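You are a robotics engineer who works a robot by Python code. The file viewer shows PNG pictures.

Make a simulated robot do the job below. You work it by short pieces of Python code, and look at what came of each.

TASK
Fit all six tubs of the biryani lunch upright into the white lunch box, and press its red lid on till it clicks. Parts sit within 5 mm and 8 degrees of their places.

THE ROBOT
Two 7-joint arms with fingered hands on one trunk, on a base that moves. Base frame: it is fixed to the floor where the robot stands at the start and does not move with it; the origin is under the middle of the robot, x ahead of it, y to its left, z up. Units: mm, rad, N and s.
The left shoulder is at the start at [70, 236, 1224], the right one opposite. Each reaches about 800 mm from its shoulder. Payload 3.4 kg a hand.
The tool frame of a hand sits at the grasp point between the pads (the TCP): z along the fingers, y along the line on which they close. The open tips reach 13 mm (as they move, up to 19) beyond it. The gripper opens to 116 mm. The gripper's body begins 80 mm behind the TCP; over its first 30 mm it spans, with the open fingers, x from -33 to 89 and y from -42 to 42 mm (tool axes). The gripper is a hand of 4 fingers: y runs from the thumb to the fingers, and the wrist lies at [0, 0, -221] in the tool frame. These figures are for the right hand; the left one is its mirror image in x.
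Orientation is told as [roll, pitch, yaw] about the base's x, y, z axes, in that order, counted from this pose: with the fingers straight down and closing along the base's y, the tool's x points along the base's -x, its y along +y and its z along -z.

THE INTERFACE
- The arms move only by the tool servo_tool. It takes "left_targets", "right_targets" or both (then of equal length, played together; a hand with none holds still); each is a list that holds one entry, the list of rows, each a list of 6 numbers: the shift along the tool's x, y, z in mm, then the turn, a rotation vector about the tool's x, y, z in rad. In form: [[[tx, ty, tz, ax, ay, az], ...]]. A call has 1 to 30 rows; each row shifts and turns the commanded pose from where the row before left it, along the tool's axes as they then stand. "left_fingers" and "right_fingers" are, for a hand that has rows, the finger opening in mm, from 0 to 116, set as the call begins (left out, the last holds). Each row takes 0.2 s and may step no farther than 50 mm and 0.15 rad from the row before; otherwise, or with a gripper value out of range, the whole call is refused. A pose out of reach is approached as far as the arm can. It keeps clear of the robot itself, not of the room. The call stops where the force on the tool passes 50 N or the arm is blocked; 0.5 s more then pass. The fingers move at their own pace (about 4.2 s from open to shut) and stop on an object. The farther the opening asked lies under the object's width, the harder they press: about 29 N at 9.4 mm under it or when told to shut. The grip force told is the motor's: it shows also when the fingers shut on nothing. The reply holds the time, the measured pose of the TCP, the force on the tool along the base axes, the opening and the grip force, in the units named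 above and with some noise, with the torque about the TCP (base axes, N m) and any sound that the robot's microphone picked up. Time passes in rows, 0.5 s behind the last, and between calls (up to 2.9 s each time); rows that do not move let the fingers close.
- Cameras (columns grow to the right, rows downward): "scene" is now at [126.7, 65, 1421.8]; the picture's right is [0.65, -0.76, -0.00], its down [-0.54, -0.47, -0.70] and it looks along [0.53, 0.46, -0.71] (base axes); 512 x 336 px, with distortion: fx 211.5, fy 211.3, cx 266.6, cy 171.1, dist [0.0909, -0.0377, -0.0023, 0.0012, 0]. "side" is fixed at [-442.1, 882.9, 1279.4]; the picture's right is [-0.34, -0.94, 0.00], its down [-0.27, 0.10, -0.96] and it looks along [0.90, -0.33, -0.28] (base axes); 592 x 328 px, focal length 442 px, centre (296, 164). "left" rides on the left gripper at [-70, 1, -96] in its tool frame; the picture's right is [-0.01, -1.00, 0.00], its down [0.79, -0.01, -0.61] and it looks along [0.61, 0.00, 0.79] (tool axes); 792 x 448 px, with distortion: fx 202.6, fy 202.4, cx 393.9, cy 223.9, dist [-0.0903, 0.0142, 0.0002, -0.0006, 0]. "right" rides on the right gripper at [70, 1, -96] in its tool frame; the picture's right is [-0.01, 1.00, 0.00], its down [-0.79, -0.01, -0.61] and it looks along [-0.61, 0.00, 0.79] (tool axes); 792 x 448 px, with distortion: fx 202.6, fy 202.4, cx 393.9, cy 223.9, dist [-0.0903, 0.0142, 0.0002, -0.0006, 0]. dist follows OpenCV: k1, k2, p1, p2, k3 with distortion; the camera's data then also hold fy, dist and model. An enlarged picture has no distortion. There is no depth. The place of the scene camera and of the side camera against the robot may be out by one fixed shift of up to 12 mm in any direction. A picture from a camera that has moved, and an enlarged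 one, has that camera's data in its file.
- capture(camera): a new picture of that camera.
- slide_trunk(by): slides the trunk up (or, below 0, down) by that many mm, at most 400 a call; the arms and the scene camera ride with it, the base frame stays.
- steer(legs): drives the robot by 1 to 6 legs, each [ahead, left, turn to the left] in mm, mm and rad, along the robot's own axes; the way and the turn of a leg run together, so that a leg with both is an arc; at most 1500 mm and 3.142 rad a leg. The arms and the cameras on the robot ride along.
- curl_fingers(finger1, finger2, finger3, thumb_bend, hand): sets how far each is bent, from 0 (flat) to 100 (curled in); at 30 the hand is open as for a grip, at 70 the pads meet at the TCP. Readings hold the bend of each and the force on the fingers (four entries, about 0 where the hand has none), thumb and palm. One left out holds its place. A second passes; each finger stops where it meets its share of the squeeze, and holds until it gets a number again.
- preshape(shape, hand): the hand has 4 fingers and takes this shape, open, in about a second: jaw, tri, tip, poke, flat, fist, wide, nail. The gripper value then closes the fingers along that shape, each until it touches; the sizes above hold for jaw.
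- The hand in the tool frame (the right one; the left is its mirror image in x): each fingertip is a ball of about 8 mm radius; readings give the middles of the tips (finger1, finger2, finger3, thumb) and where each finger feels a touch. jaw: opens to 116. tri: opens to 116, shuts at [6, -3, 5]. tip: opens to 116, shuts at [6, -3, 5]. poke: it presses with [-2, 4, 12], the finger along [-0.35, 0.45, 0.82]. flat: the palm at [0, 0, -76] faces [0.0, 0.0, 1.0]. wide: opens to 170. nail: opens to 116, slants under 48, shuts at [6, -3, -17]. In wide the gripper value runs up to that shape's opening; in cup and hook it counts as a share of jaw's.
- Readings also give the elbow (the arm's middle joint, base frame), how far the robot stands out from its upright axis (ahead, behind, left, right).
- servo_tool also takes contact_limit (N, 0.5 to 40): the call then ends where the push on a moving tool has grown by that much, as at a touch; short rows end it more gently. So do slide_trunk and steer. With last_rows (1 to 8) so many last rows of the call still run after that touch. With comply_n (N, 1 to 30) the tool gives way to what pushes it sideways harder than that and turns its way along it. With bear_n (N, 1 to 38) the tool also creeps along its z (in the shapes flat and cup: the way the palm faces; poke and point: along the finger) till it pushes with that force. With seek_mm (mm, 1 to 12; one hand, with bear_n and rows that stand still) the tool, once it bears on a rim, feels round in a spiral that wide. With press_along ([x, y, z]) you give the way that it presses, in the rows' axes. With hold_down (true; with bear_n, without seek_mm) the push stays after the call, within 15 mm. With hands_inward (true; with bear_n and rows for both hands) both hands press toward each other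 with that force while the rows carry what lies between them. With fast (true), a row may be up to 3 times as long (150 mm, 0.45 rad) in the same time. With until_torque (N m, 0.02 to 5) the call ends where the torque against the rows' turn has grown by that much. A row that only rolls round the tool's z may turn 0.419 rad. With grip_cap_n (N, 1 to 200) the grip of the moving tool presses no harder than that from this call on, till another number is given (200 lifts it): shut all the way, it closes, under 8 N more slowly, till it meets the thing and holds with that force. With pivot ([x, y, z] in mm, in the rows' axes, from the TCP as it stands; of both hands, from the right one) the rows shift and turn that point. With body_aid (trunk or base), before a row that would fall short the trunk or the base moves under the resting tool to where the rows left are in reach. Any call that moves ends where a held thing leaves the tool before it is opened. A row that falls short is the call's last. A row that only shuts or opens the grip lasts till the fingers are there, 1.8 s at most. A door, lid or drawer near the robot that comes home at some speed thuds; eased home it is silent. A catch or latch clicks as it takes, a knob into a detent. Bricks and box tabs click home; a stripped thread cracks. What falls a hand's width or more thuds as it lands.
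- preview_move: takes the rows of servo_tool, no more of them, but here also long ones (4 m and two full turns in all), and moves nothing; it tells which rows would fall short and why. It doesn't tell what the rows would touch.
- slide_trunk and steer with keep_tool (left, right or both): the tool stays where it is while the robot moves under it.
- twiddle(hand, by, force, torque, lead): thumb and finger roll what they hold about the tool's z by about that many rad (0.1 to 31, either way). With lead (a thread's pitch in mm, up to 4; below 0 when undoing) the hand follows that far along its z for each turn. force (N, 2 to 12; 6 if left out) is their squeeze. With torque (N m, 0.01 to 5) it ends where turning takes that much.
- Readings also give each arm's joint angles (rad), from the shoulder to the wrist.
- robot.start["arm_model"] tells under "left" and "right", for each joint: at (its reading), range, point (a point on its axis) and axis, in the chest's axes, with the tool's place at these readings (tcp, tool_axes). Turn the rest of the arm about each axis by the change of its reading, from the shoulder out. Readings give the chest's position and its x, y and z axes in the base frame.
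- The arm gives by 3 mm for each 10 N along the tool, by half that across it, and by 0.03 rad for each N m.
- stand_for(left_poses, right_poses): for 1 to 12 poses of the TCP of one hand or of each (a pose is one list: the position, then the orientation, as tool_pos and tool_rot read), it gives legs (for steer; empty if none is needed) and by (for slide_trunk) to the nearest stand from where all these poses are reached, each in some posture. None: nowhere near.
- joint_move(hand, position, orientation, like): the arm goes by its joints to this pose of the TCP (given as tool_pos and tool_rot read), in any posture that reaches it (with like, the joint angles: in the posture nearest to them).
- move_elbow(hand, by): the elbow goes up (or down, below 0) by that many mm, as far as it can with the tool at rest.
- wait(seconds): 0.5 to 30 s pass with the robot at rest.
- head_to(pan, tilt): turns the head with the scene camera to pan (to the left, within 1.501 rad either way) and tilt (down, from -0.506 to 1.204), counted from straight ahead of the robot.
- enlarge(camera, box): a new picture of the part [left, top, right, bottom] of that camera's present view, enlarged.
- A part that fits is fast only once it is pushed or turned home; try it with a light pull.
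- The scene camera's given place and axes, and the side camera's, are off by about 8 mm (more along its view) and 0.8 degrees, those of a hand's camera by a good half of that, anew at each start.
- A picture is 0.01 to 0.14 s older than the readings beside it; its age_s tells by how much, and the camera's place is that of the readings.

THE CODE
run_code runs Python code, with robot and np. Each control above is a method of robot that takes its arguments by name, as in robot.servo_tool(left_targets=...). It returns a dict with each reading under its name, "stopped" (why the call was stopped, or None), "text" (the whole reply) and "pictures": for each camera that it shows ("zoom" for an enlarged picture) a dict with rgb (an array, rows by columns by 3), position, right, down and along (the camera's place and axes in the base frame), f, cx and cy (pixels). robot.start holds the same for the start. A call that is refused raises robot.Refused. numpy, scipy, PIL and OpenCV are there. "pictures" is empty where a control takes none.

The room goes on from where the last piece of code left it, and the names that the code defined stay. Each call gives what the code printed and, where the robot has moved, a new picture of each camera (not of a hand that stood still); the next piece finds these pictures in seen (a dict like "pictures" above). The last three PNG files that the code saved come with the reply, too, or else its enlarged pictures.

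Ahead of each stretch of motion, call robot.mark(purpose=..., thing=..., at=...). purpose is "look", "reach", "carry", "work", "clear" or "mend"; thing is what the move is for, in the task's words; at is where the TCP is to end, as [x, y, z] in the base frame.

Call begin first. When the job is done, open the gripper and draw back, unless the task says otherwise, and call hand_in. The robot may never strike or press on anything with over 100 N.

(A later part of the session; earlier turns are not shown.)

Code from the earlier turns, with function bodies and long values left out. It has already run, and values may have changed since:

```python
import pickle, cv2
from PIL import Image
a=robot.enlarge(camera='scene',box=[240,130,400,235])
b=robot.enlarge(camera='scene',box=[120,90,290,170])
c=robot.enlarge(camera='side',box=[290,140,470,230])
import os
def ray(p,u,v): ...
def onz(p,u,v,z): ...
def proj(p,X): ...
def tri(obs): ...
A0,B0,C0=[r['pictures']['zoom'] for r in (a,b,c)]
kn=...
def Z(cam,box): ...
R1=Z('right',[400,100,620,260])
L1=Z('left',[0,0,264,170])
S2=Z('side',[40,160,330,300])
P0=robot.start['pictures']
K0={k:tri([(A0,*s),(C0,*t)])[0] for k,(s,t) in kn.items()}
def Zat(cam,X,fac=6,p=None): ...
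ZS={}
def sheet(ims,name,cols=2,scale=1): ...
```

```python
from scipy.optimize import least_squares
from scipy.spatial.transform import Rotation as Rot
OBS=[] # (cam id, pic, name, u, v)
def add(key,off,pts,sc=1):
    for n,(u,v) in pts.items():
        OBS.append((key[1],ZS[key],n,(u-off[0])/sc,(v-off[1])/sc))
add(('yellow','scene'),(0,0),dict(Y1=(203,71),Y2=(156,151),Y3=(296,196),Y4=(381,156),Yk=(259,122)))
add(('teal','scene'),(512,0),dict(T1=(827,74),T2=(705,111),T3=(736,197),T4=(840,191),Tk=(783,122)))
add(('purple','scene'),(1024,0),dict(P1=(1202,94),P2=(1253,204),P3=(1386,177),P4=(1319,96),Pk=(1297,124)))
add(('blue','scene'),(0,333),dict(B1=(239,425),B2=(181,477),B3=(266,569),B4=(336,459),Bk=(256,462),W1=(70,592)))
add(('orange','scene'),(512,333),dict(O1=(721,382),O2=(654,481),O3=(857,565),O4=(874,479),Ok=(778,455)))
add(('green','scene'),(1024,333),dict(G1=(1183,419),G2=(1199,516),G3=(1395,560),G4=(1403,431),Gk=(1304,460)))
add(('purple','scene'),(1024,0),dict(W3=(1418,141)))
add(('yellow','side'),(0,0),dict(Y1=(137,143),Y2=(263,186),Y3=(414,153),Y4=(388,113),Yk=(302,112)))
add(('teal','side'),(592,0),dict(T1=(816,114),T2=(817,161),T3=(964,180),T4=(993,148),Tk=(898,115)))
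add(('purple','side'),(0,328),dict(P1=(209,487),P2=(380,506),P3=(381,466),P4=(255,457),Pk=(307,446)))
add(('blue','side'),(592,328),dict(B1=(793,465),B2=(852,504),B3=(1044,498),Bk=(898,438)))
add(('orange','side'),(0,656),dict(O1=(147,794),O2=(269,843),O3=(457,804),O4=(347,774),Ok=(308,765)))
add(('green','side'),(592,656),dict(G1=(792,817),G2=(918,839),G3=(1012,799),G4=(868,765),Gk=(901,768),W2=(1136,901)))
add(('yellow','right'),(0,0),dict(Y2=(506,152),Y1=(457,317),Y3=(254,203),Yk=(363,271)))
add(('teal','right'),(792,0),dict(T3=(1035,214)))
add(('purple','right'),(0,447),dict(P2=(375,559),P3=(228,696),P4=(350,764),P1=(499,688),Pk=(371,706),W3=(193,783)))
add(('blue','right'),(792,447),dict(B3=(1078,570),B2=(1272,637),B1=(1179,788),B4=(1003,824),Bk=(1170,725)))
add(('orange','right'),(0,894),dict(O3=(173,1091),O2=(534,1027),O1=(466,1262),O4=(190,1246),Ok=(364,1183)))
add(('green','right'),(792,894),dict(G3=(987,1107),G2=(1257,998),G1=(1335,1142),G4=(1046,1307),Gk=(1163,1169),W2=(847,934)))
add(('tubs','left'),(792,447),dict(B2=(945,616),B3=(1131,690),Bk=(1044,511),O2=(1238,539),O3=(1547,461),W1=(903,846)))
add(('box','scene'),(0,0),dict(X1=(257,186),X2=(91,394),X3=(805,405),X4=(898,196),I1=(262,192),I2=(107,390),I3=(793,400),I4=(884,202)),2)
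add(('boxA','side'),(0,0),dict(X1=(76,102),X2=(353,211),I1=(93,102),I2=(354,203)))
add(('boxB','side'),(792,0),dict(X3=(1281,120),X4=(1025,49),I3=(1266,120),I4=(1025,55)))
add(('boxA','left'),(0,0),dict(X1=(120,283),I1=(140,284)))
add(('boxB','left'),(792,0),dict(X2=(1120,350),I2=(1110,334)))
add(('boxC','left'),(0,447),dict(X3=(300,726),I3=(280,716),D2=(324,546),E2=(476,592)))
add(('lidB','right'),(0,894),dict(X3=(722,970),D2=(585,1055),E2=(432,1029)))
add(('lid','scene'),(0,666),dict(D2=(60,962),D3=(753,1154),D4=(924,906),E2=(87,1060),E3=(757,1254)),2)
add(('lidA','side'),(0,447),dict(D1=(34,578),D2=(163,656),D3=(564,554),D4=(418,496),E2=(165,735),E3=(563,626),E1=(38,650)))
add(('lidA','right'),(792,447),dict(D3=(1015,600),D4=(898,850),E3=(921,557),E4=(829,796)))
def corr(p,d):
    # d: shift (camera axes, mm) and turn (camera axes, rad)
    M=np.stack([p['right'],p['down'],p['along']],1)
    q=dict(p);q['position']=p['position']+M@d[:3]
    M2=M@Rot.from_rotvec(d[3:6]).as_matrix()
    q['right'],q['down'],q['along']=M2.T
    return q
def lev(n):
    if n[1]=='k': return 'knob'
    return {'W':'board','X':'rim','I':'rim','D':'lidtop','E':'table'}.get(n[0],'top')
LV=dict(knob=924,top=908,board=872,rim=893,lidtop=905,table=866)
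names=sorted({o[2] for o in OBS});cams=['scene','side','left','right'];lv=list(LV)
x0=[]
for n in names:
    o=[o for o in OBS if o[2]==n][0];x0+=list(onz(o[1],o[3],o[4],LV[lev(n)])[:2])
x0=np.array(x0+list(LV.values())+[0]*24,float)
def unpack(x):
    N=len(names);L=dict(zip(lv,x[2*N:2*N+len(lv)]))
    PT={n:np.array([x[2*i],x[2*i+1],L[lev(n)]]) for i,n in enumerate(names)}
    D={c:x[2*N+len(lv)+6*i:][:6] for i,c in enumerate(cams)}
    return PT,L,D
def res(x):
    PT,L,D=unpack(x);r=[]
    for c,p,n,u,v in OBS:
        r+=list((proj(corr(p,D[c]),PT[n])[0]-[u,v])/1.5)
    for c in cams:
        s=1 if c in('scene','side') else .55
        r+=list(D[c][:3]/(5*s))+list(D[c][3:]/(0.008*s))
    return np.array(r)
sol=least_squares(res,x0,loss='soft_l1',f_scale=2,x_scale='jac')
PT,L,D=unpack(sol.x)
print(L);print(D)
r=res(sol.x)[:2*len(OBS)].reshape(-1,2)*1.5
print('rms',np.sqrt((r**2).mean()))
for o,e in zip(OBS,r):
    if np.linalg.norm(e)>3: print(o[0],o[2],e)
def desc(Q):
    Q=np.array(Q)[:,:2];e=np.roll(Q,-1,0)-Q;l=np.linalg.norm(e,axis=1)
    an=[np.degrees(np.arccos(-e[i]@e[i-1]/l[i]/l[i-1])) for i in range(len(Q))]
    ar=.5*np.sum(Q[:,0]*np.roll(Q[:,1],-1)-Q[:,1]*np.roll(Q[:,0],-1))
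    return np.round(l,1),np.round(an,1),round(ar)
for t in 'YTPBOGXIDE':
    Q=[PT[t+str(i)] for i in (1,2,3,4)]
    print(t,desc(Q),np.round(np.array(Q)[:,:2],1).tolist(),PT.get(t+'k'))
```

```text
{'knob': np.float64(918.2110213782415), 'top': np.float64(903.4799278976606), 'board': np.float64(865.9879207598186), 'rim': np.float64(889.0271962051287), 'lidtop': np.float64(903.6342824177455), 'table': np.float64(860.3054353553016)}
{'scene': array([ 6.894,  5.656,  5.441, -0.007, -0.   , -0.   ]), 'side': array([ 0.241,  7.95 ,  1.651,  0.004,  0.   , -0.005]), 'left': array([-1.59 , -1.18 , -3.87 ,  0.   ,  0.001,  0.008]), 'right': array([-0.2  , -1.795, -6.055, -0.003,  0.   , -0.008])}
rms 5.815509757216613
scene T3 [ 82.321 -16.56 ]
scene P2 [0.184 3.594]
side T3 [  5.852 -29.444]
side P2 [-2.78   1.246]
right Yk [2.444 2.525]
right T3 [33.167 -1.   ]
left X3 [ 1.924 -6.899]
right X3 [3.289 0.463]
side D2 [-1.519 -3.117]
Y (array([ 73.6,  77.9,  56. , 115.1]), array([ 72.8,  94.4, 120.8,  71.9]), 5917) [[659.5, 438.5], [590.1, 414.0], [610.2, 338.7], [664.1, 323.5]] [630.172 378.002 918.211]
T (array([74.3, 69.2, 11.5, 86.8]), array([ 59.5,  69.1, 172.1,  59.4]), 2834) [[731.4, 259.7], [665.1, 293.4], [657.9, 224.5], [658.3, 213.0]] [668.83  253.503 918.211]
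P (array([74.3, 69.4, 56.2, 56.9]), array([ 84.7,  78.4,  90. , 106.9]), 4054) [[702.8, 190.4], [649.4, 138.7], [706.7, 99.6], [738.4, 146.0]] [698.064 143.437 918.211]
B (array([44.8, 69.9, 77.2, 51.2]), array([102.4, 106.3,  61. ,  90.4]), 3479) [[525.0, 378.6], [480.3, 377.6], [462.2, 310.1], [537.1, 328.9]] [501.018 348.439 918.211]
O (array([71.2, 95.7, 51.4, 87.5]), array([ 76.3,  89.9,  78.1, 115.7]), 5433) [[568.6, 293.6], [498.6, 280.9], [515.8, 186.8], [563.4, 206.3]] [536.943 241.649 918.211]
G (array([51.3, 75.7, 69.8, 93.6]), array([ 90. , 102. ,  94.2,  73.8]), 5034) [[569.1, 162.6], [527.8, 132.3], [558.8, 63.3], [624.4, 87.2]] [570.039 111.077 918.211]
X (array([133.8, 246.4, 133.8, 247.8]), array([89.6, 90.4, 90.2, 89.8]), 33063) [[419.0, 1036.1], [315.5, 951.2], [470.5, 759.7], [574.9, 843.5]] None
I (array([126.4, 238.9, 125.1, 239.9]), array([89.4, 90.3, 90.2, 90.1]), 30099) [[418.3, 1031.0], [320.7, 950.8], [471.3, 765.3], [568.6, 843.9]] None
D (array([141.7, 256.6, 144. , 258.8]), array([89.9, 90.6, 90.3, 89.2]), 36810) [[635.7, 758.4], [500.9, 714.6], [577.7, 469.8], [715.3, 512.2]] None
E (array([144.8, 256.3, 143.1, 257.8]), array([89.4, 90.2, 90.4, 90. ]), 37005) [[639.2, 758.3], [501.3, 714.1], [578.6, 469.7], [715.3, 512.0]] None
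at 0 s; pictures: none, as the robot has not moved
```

```python
OBS=[(c,p,('T4' if (c=='right' and n=='T3') else n),u,v) for c,p,n,u,v in OBS if not (c=='left' and n=='X3')]
sol=least_squares(res,x0,loss='soft_l1',f_scale=2,x_scale='jac')
PT,L,D=unpack(sol.x)
print(L);print(D)
r=res(sol.x)[:2*len(OBS)].reshape(-1,2)*1.5
print('rms',np.sqrt((r**2).mean()))
for t in 'YTPBOGXIDE':
    Q=[PT[t+str(i)] for i in (1,2,3,4)]
    print(t,desc(Q),np.round(np.array(Q)[:,:2],1).tolist(),PT.get(t+'k'))
def cen(Q):
    Q=np.array(Q)[:,:2];c=Q[:,0]*np.roll(Q[:,1],-1)-Q[:,1]*np.roll(Q[:,0],-1)
    return ((Q+np.roll(Q,-1,0))*c[:,None]).sum(0)/3/c.sum()
for t in 'YTPBOG': print(t,cen([PT[t+str(i)] for i in (1,2,3,4)])-PT[t+'k'][:2])
try:
    import shapely; print('shapely')
except Exception as e: print(e)
try:
    import matplotlib; print('mpl')
except Exception as e: print(e)
```

```text
{'knob': np.float64(917.9080894045229), 'top': np.float64(903.2679962276836), 'board': np.float64(865.679831445879), 'rim': np.float64(888.9056202812982), 'lidtop': np.float64(903.1898704134769), 'table': np.float64(859.8942349115921)}
{'scene': array([ 7.537,  5.773,  5.812, -0.007, -0.001,  0.   ]), 'side': array([ 0.486,  7.496,  1.394,  0.003, -0.   , -0.005]), 'left': array([-1.638, -1.121, -3.998,  0.001,  0.001,  0.008]), 'right': array([-0.136, -1.886, -5.822, -0.003, -0.   , -0.008])}
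rms 0.880376443749681
Y (array([ 73.6,  77.8,  55.8, 115. ]), array([ 72.7,  94.5, 120.7,  72.1]), 5909) [[659.9, 438.4], [590.4, 413.8], [610.5, 338.6], [664.2, 323.5]] [630.538 377.925 917.908]
T (array([74.3, 62.6, 51.4, 86.7]), array([ 59.4, 107.6,  89.3, 103.6]), 4382) [[731.6, 259.7], [665.3, 293.3], [621.4, 248.7], [658.4, 213.1]] [669.077 253.476 917.908]
P (array([74.3, 69.3, 56.2, 56.9]), array([ 84.7,  78.4,  90. , 106.9]), 4053) [[703.0, 190.3], [649.6, 138.6], [706.8, 99.5], [738.6, 145.9]] [698.294 143.331 917.908]
B (array([44.8, 69.9, 77.2, 51.2]), array([102.3, 106.3,  61. ,  90.4]), 3481) [[525.4, 378.5], [480.6, 377.5], [462.5, 310.0], [537.4, 328.7]] [501.328 348.39  917.908]
O (array([71.2, 95.7, 51.4, 87.4]), array([ 76.3,  89.8,  78.1, 115.8]), 5430) [[568.9, 293.5], [498.8, 280.8], [516.1, 186.7], [563.6, 206.2]] [537.216 241.587 917.908]
G (array([51.3, 75.7, 69.8, 93.5]), array([ 90. , 102. ,  94.2,  73.8]), 5033) [[569.3, 162.5], [527.9, 132.2], [559.0, 63.2], [624.5, 87.1]] [570.239 111.008 917.908]
X (array([133.9, 247.5, 133.4, 247.9]), array([89.6, 90.3, 89.9, 90.2]), 33105) [[419.2, 1036.4], [315.7, 951.4], [471.8, 759.4], [575.1, 843.6]] None
I (array([126.4, 238.9, 125.1, 240.1]), array([89.4, 90.3, 90.2, 90.1]), 30123) [[418.5, 1031.3], [320.8, 951.0], [471.5, 765.5], [568.9, 844.1]] None
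D (array([142.2, 256.8, 144.1, 258.7]), array([89.9, 90.5, 90.3, 89.3]), 36897) [[636.7, 758.5], [501.4, 714.9], [578.2, 469.8], [715.9, 512.2]] None
E (array([145.1, 256.5, 143.2, 257.9]), array([89.4, 90.2, 90.4, 90. ]), 37077) [[639.9, 758.4], [501.7, 714.3], [579.0, 469.7], [715.9, 511.9]] None
Y [2.455 3.459]
T [2.538 0.572]
P [-0.626  0.366]
B [-1.09 -2.26]
O [-1.235  2.82 ]
G [ 1.88  -1.059]
No module named 'shapely'
No module named 'matplotlib'
at 0 s; pictures: none, as the robot has not moved
```

```python
def R2(a): return np.array([[np.cos(a),-np.sin(a)],[np.sin(a),np.cos(a)]])
SH={t:np.array([PT[t+str(i)][:2]-PT[t+'k'][:2] for i in (1,2,3,4)]) for t in 'YTPBOG'}
BL,BW=239.5,125.7
# box frame: u long, v short. O at (-,-), B, G along v=-; P (+,+), Y, T along v=+
def edge(Q,i): return Q[i%4],Q[(i+1)%4]
walls=[('O',0,(-1,0)),('O',1,(0,-1)),('B',0,(0,-1)),('G',3,(0,-1)),('G',0,(1,0)),('P',1,(1,0)),('P',2,(0,1)),('Y',3,(0,1)),('T',1,(0,1)),('T',2,(-1,0))]
pairs=[('O',3,'T',3),('O',2,'B',3),('B',1,'G',2),('G',1,'P',0),('P',3,'Y',2),('Y',0,'T',0),('B',2,'Y',1)]
def place(t,p): return SH[t]@R2(p[2]).T+p[:2]
def gaps(PP):
    g={}
    for t,i,n in walls:
        if t not in PP: continue
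        Q=place(t,PP[t]);n=np.array(n);h=abs(n[0])*BL/2+abs(n[1])*BW/2
        g[t+'w%d'%i]=[h-e@n for e in edge(Q,i)]
    for s,i,t,j in pairs:
        if s not in PP or t not in PP: continue
        a,b=edge(place(s,PP[s]),i);d=(b-a)/np.linalg.norm(b-a);n=np.array([d[1],-d[0]])
        g[s+t]=[(e-a)@n for e in edge(place(t,PP[t]),j)]
    return g
init={}
for t,i,n in walls:
    a,b=edge(SH[t],i);d=b-a
    init[t]=np.array([0,0,np.arctan2(n[0],-n[1])-np.arctan2(d[1],d[0])])
for t,xy in dict(O=(-75,-30),B=(0,-30),G=(75,-30),P=(85,30),Y=(0,30),T=(-85,30)).items(): init[t][:2]=xy
TT='OBGPYT'
def rr(x):
    g=gaps({t:x[3*i:3*i+3] for i,t in enumerate(TT)})
    return np.concatenate([np.array(v)-x[18] for v in g.values()])
s=least_squares(rr,np.r_[np.concatenate([init[t] for t in TT]),1.5])
LAY={t:s.x[3*i:3*i+3] for i,t in enumerate(TT)}
print(s.x[18],{k:np.round(v,1).tolist() for k,v in gaps(LAY).items()})
BC=np.mean([PT['I%d'%i][:2] for i in (1,2,3,4)],0)
d=PT['I3']+PT['I4']-PT['I1']-PT['I2'];BA=np.arctan2(d[1],d[0]);print(BC,np.degrees(BA))
wrap=lambda a:(a+np.pi)%(2*np.pi)-np.pi
for fl in (0,np.pi):
    print(fl)
    for t in TT: print(t,LAY[t],BC+R2(BA+fl)@LAY[t][:2],round(np.degrees(wrap(LAY[t][2]+BA+fl))))
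pl=corr(P0['left'],D['left']);pr=corr(P0['right'],D['right']);ps=corr(P0['scene'],D['scene'])
print('table',onz(pl,137,188,860),onz(pl,390,87,860),onz(ps,95,139,860),onz(ps,390,250,860),onz(ps,163,99,860))
print('base',onz(pl,430,125,150),onz(pl,500,125,150),onz(pl,425,195,150),onz(pr,345,22,150),onz(pr,440,22,150))
dd=PT['D2']+PT['D1']-PT['D3']-PT['D4'];print('lid',np.mean([PT['D%d'%i] for i in (1,2,3,4)],0),np.degrees(np.arctan2(dd[1],dd[0])))
pd=corr(P0['side'],D['side'])
print('card',onz(pd,17,230,860),onz(pd,196,192,860),tri([(pd,171,89),(ps,247,44)]))
```

```text
1.4886624460063653 {'Ow0': [1.2, 1.4], 'Ow1': [1.1, 1.5], 'Bw0': [1.7, 1.8], 'Gw3': [1.5, 1.6], 'Gw0': [1.3, 1.4], 'Pw1': [1.7, 1.3], 'Pw2': [1.7, 1.4], 'Yw3': [1.6, 1.9], 'Tw1': [1.5, 1.1], 'Tw2': [1.4, 1.7], 'OT': [1.1, 1.5], 'OB': [1.2, 1.5], 'BG': [1.4, 1.4], 'GP': [1.5, 1.6], 'PY': [1.8, 1.2], 'YT': [1.6, 1.5], 'BY': [1.7, 1.7]}
[444.917 897.967] -51.073538326599405
0
O [-73.007 -30.912   1.394] [374.997 935.34 ] 29
B [  3.376 -31.455   3.122] [422.568 875.576] 128
G [ 76.256 -31.602   4.081] [468.245 818.786] -177
P [86.883 29.474  2.165] [522.437 848.895] 73
Y [ 5.29  29.502  1.535] [471.192 912.388] 37
T [-81.66   30.882  -0.8  ] [417.633 980.898] -97
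3.141592653589793
O [-73.007 -30.912   1.394] [514.837 860.593] -151
B [  3.376 -31.455   3.122] [467.266 920.357] -52
G [ 76.256 -31.602   4.081] [421.589 977.147] 3
P [86.883 29.474  2.165] [367.397 947.038] -107
Y [ 5.29  29.502  1.535] [418.642 883.545] -143
T [-81.66   30.882  -0.8  ] [472.201 815.035] 83
table [ 217.473 1045.881  860.   ] [403.896 399.553 860.   ] [ 218.524 1056.679  860.   ] [528.061 -22.882 860.   ] [ 581.047 1160.193  860.   ]
base [205.565 198.867 150.   ] [ 217.008 -176.435  150.   ] [-211.72   188.377  150.   ] [ 199.609 -194.799  150.   ] [200.492 195.139 150.   ]
lid [608.045 613.844 903.19 ] 107.61975629976351
card [ 598.292 1150.126  860.   ] [715.231 748.51  860.   ] (array([ 848.567,  784.252, 1126.139]), [1.3, 1.3])
at 0 s; pictures: none, as the robot has not moved
```

```python
print('fridge',onz(pl,345,152,0),onz(pl,282,174,0),onz(pl,375,228,0),'leg',onz(pl,268,172,0),onz(ps,175,230,0),onz(ps,375,330,0))
print('bin',onz(pr,240,120,150),onz(pr,330,95,150),onz(pr,345,150,150))
AM=robot.start['arm_model']
def fk(q,h='left'):
    m=AM[h];R=np.eye(3);t=np.zeros(3);pts=[]
    for i in range(7):
        p=np.array(m['point'][i]);a=np.array(m['axis'][i]);a=a/np.linalg.norm(a)
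        pts.append(R@p+t)
        Ri=Rot.from_rotvec(a*(q[i]-m['at'][i])).as_matrix()
        t=t+R@(p-Ri@p);R=R@Ri
    return R@np.array(m['tcp'])+t,R@np.array(m['tool_axes']).T,np.array(pts)
R0=np.diag([-1.,1,-1])
def Rtool(rpy): return Rot.from_euler('xyz',rpy).as_matrix()@R0
TG={t:np.r_[BC+R2(BA)@LAY[t][:2],wrap(LAY[t][2]+BA)] for t in TT}
yw=dict(O=0,B=-60,G=-90,P=-30,Y=0,T=90)
poses=[]
for t in TT:
    poses.append([*PT[t+'k'][:2],920,0,0,np.radians(yw[t])])
    poses.append([*TG[t][:2],920,0,0,wrap(np.radians(yw[t])+TG[t][2])])
poses=np.array(poses).tolist()
print(robot.stand_for(left_poses=poses))
print(robot.stand_for(right_poses=poses))
q=Z('scene',[90,130,410,336]); q=Z('left',[230,90,560,300])
```

```text
fridge [ 16.281 694.203   0.   ] [-124.362 1150.184    0.   ] [-598.026  536.379    0.   ] leg [-106.998 1245.498    0.   ] [ 285.968 1066.779    0.   ] [ 654.185 -236.276    0.   ]
bin [ 562.588 -797.569  150.   ] [ 471.376 -299.068  150.   ] [ 738.428 -261.375  150.   ]
{'stopped': None, 'text': 'legs: [[300.0, 225.0, 0.0], [0.0, 0.0, 0.262]]\nby: 0.0', 'legs': [[300.0, 225.0, 0.0], [0.0, 0.0, 0.262]], 'by': 0.0, 'pictures': {}}
{'stopped': None, 'text': 'legs: [[225.0, 450.0, 0.0], [0.0, 0.0, 1.571]]\nby: 100.0', 'legs': [[225.0, 450.0, 0.0], [0.0, 0.0, 1.571]], 'by': 100.0, 'pictures': {}}
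at 0 s; pictures: scene, side, 039_zoom.png, 040_zoom.png
```

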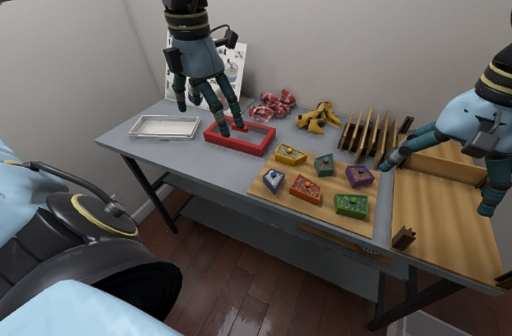

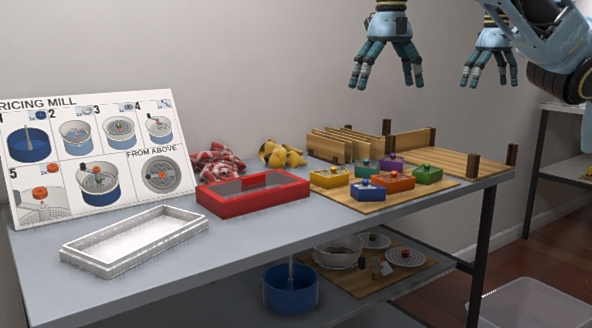

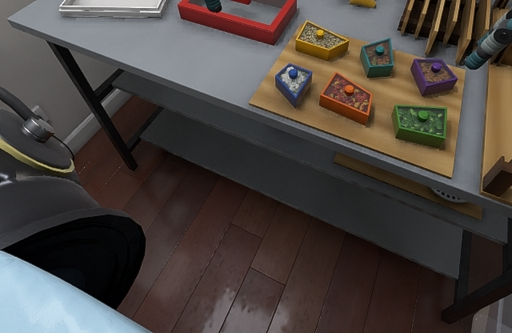

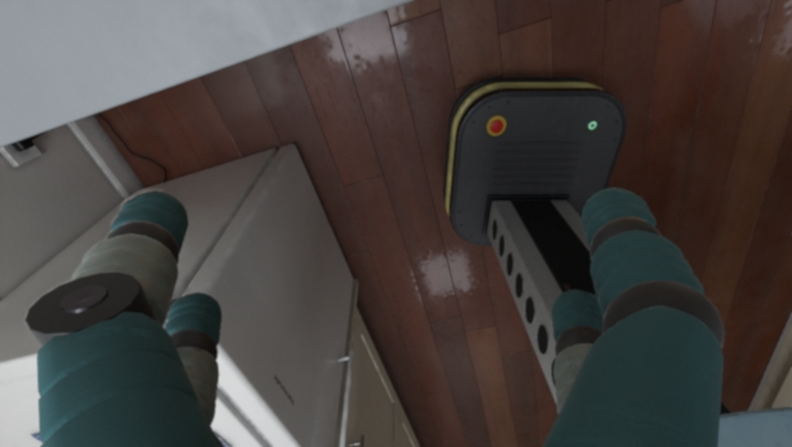

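```python
TA=np.radians(16.1);nv=np.array([np.cos(TA),np.sin(TA)]);sv=np.array([-nv[1],nv[0]])
RG=np.array(AM['left']['range'])
def ik(pos,R,q0,h='left',w=3):
    def f(q):
        p,Rq,_=fk(q,h)
        m=np.minimum(q-RG[:,0],RG[:,1]-q)
        return np.r_[p-pos,200*Rot.from_matrix(R.T@Rq).as_rotvec(),w*np.maximum(0,0.5-m),0.05*(q-q0)]
    s=least_squares(f,np.clip(q0,RG[:,0]+1e-3,RG[:,1]-1e-3),bounds=(RG[:,0],RG[:,1]),max_nfev=60)
    return s.x,np.linalg.norm(s.fun[:6])
qs=np.array(robot.start['left_joint angles'])
def test(n,s,hd,zc,items):
    c=np.r_[n*nv+s*sv,zc];Rb=Rot.from_euler('z',np.radians(hd)).as_matrix()
    print('stand',n,s,hd,zc,c)
    for nm,xy,z in items:
        q,e=ik(Rb.T@(np.r_[xy,z]-c),Rtool([0,0,np.arctan2(*((Rb.T@(np.r_[xy,z]-c)-[67,234,0])[1::-1]))+1.0]),np.array([1.0,.8,-1,1.2,-1.,1.5,0]))
        print('  ',nm,round(e,1),np.round(q,2),'elbow',np.round(fk(q)[2][3]),'tcp',np.round(fk(q)[0]))
items=[('G',PT['Gk'][:2],912),('P',PT['Pk'][:2],912),('Pup',PT['Pk'][:2],1000),('Tt',TG['T'][:2],908),('Ot',TG['O'][:2],908),('Pt',TG['P'][:2],908),('lid',[608,614],915),('mid',[500,560],1010)]
test(330,133,16,1224,items)
test(320,133,6,1224,items)
test(310,120,0,1224,items)
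test(310,120,0,1160,items)
```

```text
stand 330 133 16 1224 [ 280.174  219.297 1224.   ]
   G 0.0 [ 1.26 -0.34 -1.67  1.48 -1.86  1.55  0.11] elbow [303. 116. -78.] tcp [ 249. -184. -312.]
   P 0.0 [ 1.3  -0.39 -1.58  1.   -1.83  1.51 -0.11] elbow [301. 105. -65.] tcp [ 381. -188. -312.]
   Pup 0.0 [ 1.6  -0.37 -1.62  1.07 -1.51  1.53 -0.07] elbow [312. 109.   7.] tcp [ 381. -188. -224.]
   Tt 0.0 [ 0.87  1.48 -1.15  0.91 -1.45  1.32 -0.14] elbow [115. 504. -23.] tcp [ 342.  694. -316.]
   Ot 0.0 [ 0.8   1.77 -1.3   1.32 -1.3   1.14  0.04] elbow [ 54. 508.  24.] tcp [ 289.  662. -316.]
   Pt 0.0 [ 0.89  1.49 -1.13  1.48 -1.6   1.33  0.14] elbow [113. 505. -20.] tcp [ 406.  538. -316.]
   lid 0.0 [ 1.08  1.18 -1.29  1.95 -1.8   1.48  0.34] elbow [186. 476. -53.] tcp [ 424.  289. -309.]
   mid 0.0 [ 2.09  1.49 -2.07  2.49 -1.53  1.55  0.56] elbow [115. 505.  12.] tcp [ 305.  267. -214.]
stand 320 133 6 1224 [ 270.566  216.524 1224.   ]
   G 0.0 [ 1.3  -0.15 -1.66  1.62 -1.83  1.53  0.18] elbow [324. 166. -72.] tcp [ 287. -136. -312.]
   P 0.0 [ 1.32 -0.12 -1.58  1.23 -1.81  1.51  0.  ] elbow [327. 172. -65.] tcp [ 418. -117. -312.]
   Pup 0.0 [ 1.61 -0.11 -1.63  1.29 -1.51  1.52  0.04] elbow [336. 176.  11.] tcp [ 418. -117. -224.]
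   Tt 0.0 [ 0.77  1.71 -1.38  0.92 -1.09  1.17 -0.18] elbow [ 65. 509.  11.] tcp [ 226.  745. -316.]
   Ot 0.0 [ 0.84  1.96 -1.56  1.32 -1.08  1.02 -0.02] elbow [  9. 498.  53.] tcp [ 179.  704. -316.]
   Pt 0.0 [ 0.77  1.77 -1.23  1.54 -1.4   1.14  0.16] elbow [ 54. 508.  28.] tcp [ 317.  603. -316.]
   lid 0.0 [ 0.84  1.47 -1.1   2.07 -1.75  1.38  0.41] elbow [116. 504. -25.] tcp [ 377.  360. -309.]
   mid 13.9 [ 0.29  2.16 -0.44  2.51 -1.23  1.1   0.46] elbow [ 51. 468. 144.] tcp [ 273.  321. -214.]
stand 310 120 0 1224 [ 264.564  201.261 1224.   ]
   G 0.0 [ 1.33  0.02 -1.67  1.76 -1.82  1.52  0.25] elbow [333. 212. -67.] tcp [ 306.  -90. -312.]
   P 0.0 [ 1.33  0.09 -1.57  1.41 -1.8   1.51  0.09] elbow [334. 229. -65.] tcp [ 434.  -58. -312.]
   Pup 0.0 [ 1.63  0.1  -1.65  1.46 -1.5   1.51  0.12] elbow [342. 232.  15.] tcp [ 434.  -58. -224.]
   Tt 0.0 [ 0.76  1.72 -1.59  0.72 -0.83  1.16 -0.32] elbow [ 58. 509.   9.] tcp [ 153.  780. -316.]
   Ot 0.0 [ 0.91  2.01 -1.74  1.19 -0.95  1.01 -0.12] elbow [ -7. 494.  52.] tcp [ 110.  734. -316.]
   Pt 0.0 [ 0.78  1.89 -1.36  1.48 -1.26  1.06  0.1 ] elbow [ 30. 503.  47.] tcp [ 258.  648. -316.]
   lid 0.0 [ 0.82  1.68 -1.15  2.09 -1.67  1.24  0.44] elbow [ 72. 509.  12.] tcp [ 343.  413. -309.]
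   mid 16.9 [ 0.6   2.25 -0.81  2.51 -1.23  1.13  0.46] elbow [ -5. 460. 140.] tcp [ 245.  365. -214.]
stand 310 120 0 1160 [ 264.564  201.261 1160.   ]
   G 0.0 [ 1.54  0.02 -1.63  1.8  -1.61  1.51  0.28] elbow [341. 212.  -8.] tcp [ 306.  -90. -248.]
   P 0.0 [ 1.55  0.1  -1.63  1.46 -1.58  1.51  0.12] elbow [342. 232.  -7.] tcp [ 434.  -58. -248.]
   Pup 0.0 [ 1.84  0.09 -1.7   1.44 -1.28  1.51  0.08] elbow [333. 230.  72.] tcp [ 434.  -58. -160.]
   Tt 0.0 [ 0.89  1.84 -1.44  0.81 -1.07  1.32 -0.24] elbow [ 35. 506.  32.] tcp [ 153.  780. -252.]
   Ot 0.0 [ 0.97  2.12 -1.58  1.24 -1.08  1.2  -0.06] elbow [-31. 482.  68.] tcp [ 110.  734. -252.]
   Pt 0.0 [ 0.91  1.97 -1.29  1.53 -1.3   1.25  0.12] elbow [  8. 497.  57.] tcp [ 258.  648. -252.]
   lid 0.0 [ 0.9   1.75 -1.04  2.13 -1.55  1.4   0.42] elbow [ 58. 508.  27.] tcp [ 343.  413. -245.]
   mid 9.5 [ 1.01  2.17 -0.82  2.51 -1.14  1.49  0.5 ] elbow [-39. 471.  90.] tcp [ 240.  362. -148.]
at 0 s; pictures: none, as the robot has not moved
```

```python
import time
LAST=dict(robot.start)
def show(r,h='left'):
    LAST.update({k:v for k,v in r.items() if k!='pictures'})
    print('stopped',r.get('stopped'),'t',r.get('t'))
    for k in ('tool_pos','tool_rot','wrist_force','wrist_torque','gripper_width','grasp_force','finger forces','fingertips','joint angles','elbow'):
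        print(' ',k,r.get(h+'_'+k))
    for k in r:
        if k not in robot.start and k!='pictures': print(' ',k,r[k])
th=0.105;goal=305*nv+145*sv
V=np.array([[np.sin(th)/th,-(1-np.cos(th))/th],[(1-np.cos(th))/th,np.sin(th)/th]])
al=np.linalg.solve(V,goal-[1,4.1])
robot.mark(purpose='reach',thing='orange tub',at=[537,242,912])
r=robot.steer(legs=[[float(al[0]),float(al[1]),th]])
print(r['text']);show(r)
```

```text
t: 2.4
left_tool_pos: [555.2, 644.2, 1180.6]
left_tool_rot: [0.0, 0.0, 0.102]
left_wrist_force: [0.6, -0.5, 0.0]
left_wrist_torque: [-0.01, 0.04, -0.03]
left_gripper_width: 115.8
left_grasp_force: 0.0
left_shape: jaw
left_bend: [30.0, 30.0, 30.0, 30.0]
left_finger forces: [0.1, 0.0, 0.0, 0.0, 0.1, 0.0]
left_fingertips: [[-18.5, 66.7, 4.4], [19.1, 66.2, 5.3], [18.6, -66.0, 4.7], [-19.0, -65.8, 4.4]]
left_joint angles: [0.332, 2.197, -0.086, 2.0, -0.913, 1.574, -1.274]
left_elbow: [256.7, 680.8, 1383.0]
right_tool_pos: [721.2, 273.6, 1156.5]
right_tool_rot: [-0.001, 0.0, 0.101]
right_wrist_force: [0.3, 0.3, 0.0]
right_wrist_torque: [0.04, 0.05, 0.04]
right_gripper_width: 115.9
right_grasp_force: 0.1
right_shape: jaw
right_bend: [30.0, 30.0, 30.0, 30.0]
right_finger forces: [0.0, 0.0, 0.0, 0.0, 0.0, 0.1]
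right_fingertips: [[19.0, 66.5, 5.1], [-18.9, 66.0, 5.3], [-18.4, -66.4, 4.9], [18.4, -66.5, 5.9]]
right_joint angles: [1.616, 0.103, -1.129, 1.306, 1.494, -2.014, -0.375]
right_elbow: [620.2, 15.6, 1249.4]
trunk travel left (down, up): [-731.0, 209.0]
robot x, y, heading: [253.2, 220.2, 0.097]
stands out: [518.0, 263.0, 533.0, 310.0]
chest position: [254.0, 220.0, 1224.5]
chest axes: [[0.9949, 0.1008, -0.0006], [-0.1008, 0.9949, -0.0004], [0.0006, 0.0004, 1.0]]
head pan, tilt: [0.709, 0.792]
stopped None t 2.4
  tool_pos [555.2, 644.2, 1180.6]
  tool_rot [0.0, 0.0, 0.102]
  wrist_force [0.6, -0.5, 0.0]
  wrist_torque [-0.01, 0.04, -0.03]
  gripper_width 115.8
  grasp_force 0.0
  finger forces [0.1, 0.0, 0.0, 0.0, 0.1, 0.0]
  fingertips [[-18.5, 66.7, 4.4], [19.1, 66.2, 5.3], [18.6, -66.0, 4.7], [-19.0, -65.8, 4.4]]
  joint angles [0.332, 2.197, -0.086, 2.0, -0.913, 1.574, -1.274]
  elbow [256.7, 680.8, 1383.0]
at 2 s; pictures: scene, right, left, side
```

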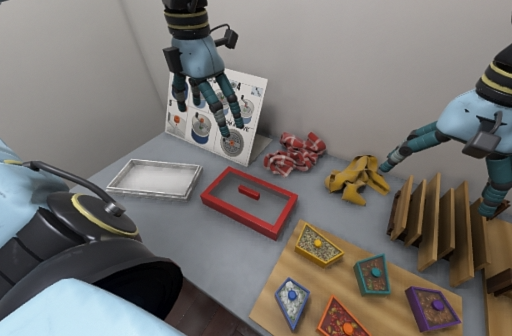

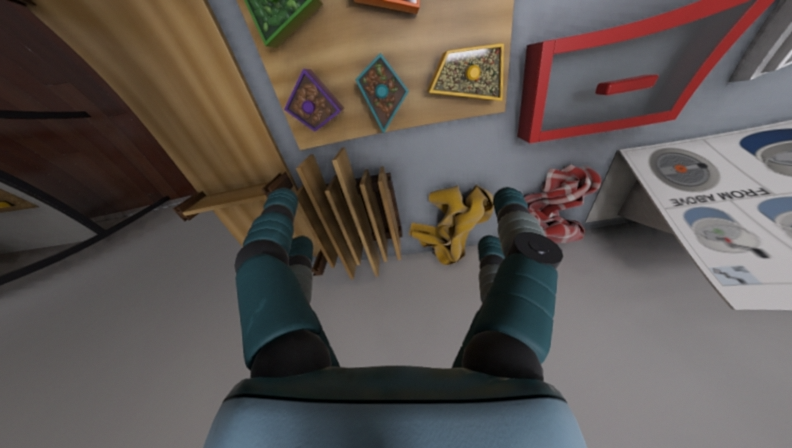

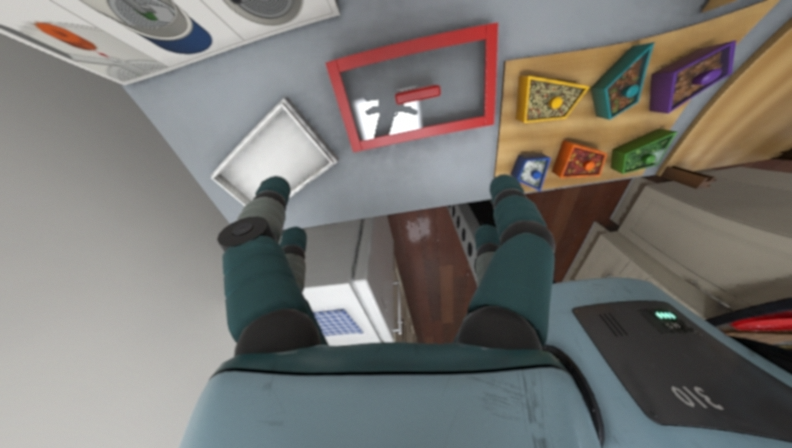

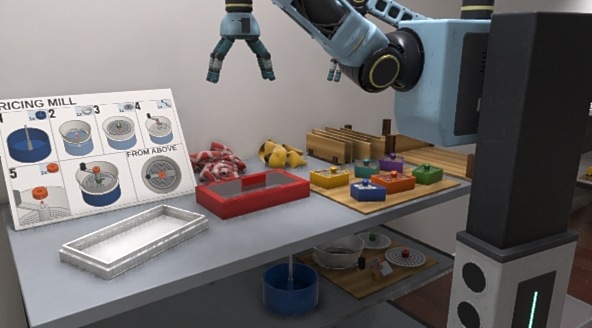

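```python
P1=dict(seen)
def Zfit(cam,pts,p=None,margin=1.25,minfac=6):
    p=p or seen[cam];h,w=p['rgb'].shape[:2]
    uv=proj(corr(p,D[cam]),pts);lo=uv.min(0);hi=uv.max(0);c=(lo+hi)/2
    s=max((hi-lo)[0]*margin/w,(hi-lo)[1]*margin/h,1/minfac);s=min(s,1)
    bw,bh=w*s,h*s
    l=min(max(c[0]-bw/2,0),w-bw);t=min(max(c[1]-bh/2,0),h-bh)
    return Z(cam,[round(l),round(t),round(l+bw),round(t+bh)])
def poly(t): return np.array([PT[t+str(i)] for i in (1,2,3,4)])
def overlay(p,polys,dots=(),col=(255,0,255)):
    im=p['rgb'].copy()
    for Q in polys:
        if ((np.array(Q)-p['position'])@p['along']).min()<5: continue
        uv=proj(p,Q)
        if np.abs(uv).max()>2e4: continue
        cv2.polylines(im,[np.round(uv*16).astype(np.int32)],True,col,1,cv2.LINE_AA,4)
    for X in dots:
        uv=proj(p,X)[0]
        if np.abs(uv).max()<2e4: cv2.circle(im,tuple(np.round(uv*16).astype(int).tolist()),32,(0,255,255),-1,cv2.LINE_AA,4)
    return im
Z1={}
for t in 'XDYTPBO': Z1[t,'scene']=Zfit('scene',poly(t))
for t in 'XDYTPBOG': Z1[t,'left']=Zfit('left',poly(t))
for t in 'YTP': Z1[t,'right']=Zfit('right',poly(t))
for cam in ('scene','left','right'):
    ks=[k for k in Z1 if k[1]==cam]
    sheet([overlay(corr(Z1[k],D[cam]),[poly(t) for t in 'XIDYTPBOG'],[PT[t+'k'] for t in TT]) for k in ks],f'p/{cam}.png',cols=3 if cam=='scene' else 2)
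    print(cam,[Z1[k]['position'] for k in ks][:3],P1[cam]['position'],P1[cam]['along'])
```

```text
p/scene.png tile 512 333
scene [array([ 370.1,  294.6, 1422.1]), array([ 370.1,  294.6, 1422.1]), array([ 370.1,  294.6, 1422.1])] [ 370.1  294.6 1422.1] [ 0.483  0.508 -0.713]
p/left.png tile 792 447
left [array([ 621.7,  650. , 1275.7]), array([ 621.7,  650. , 1275.7]), array([ 621.7,  650. , 1275.7])] [ 621.7  650.  1275.7] [-0.603 -0.067 -0.795]
p/right.png tile 792 447
right [array([ 652.4,  267. , 1251.4]), array([ 652.4,  267. , 1251.4]), array([ 652.4,  267. , 1251.4])] [ 652.4  267.  1251.4] [ 0.603  0.056 -0.796]
at 2 s; pictures: scene.png, left.png, right.png
```

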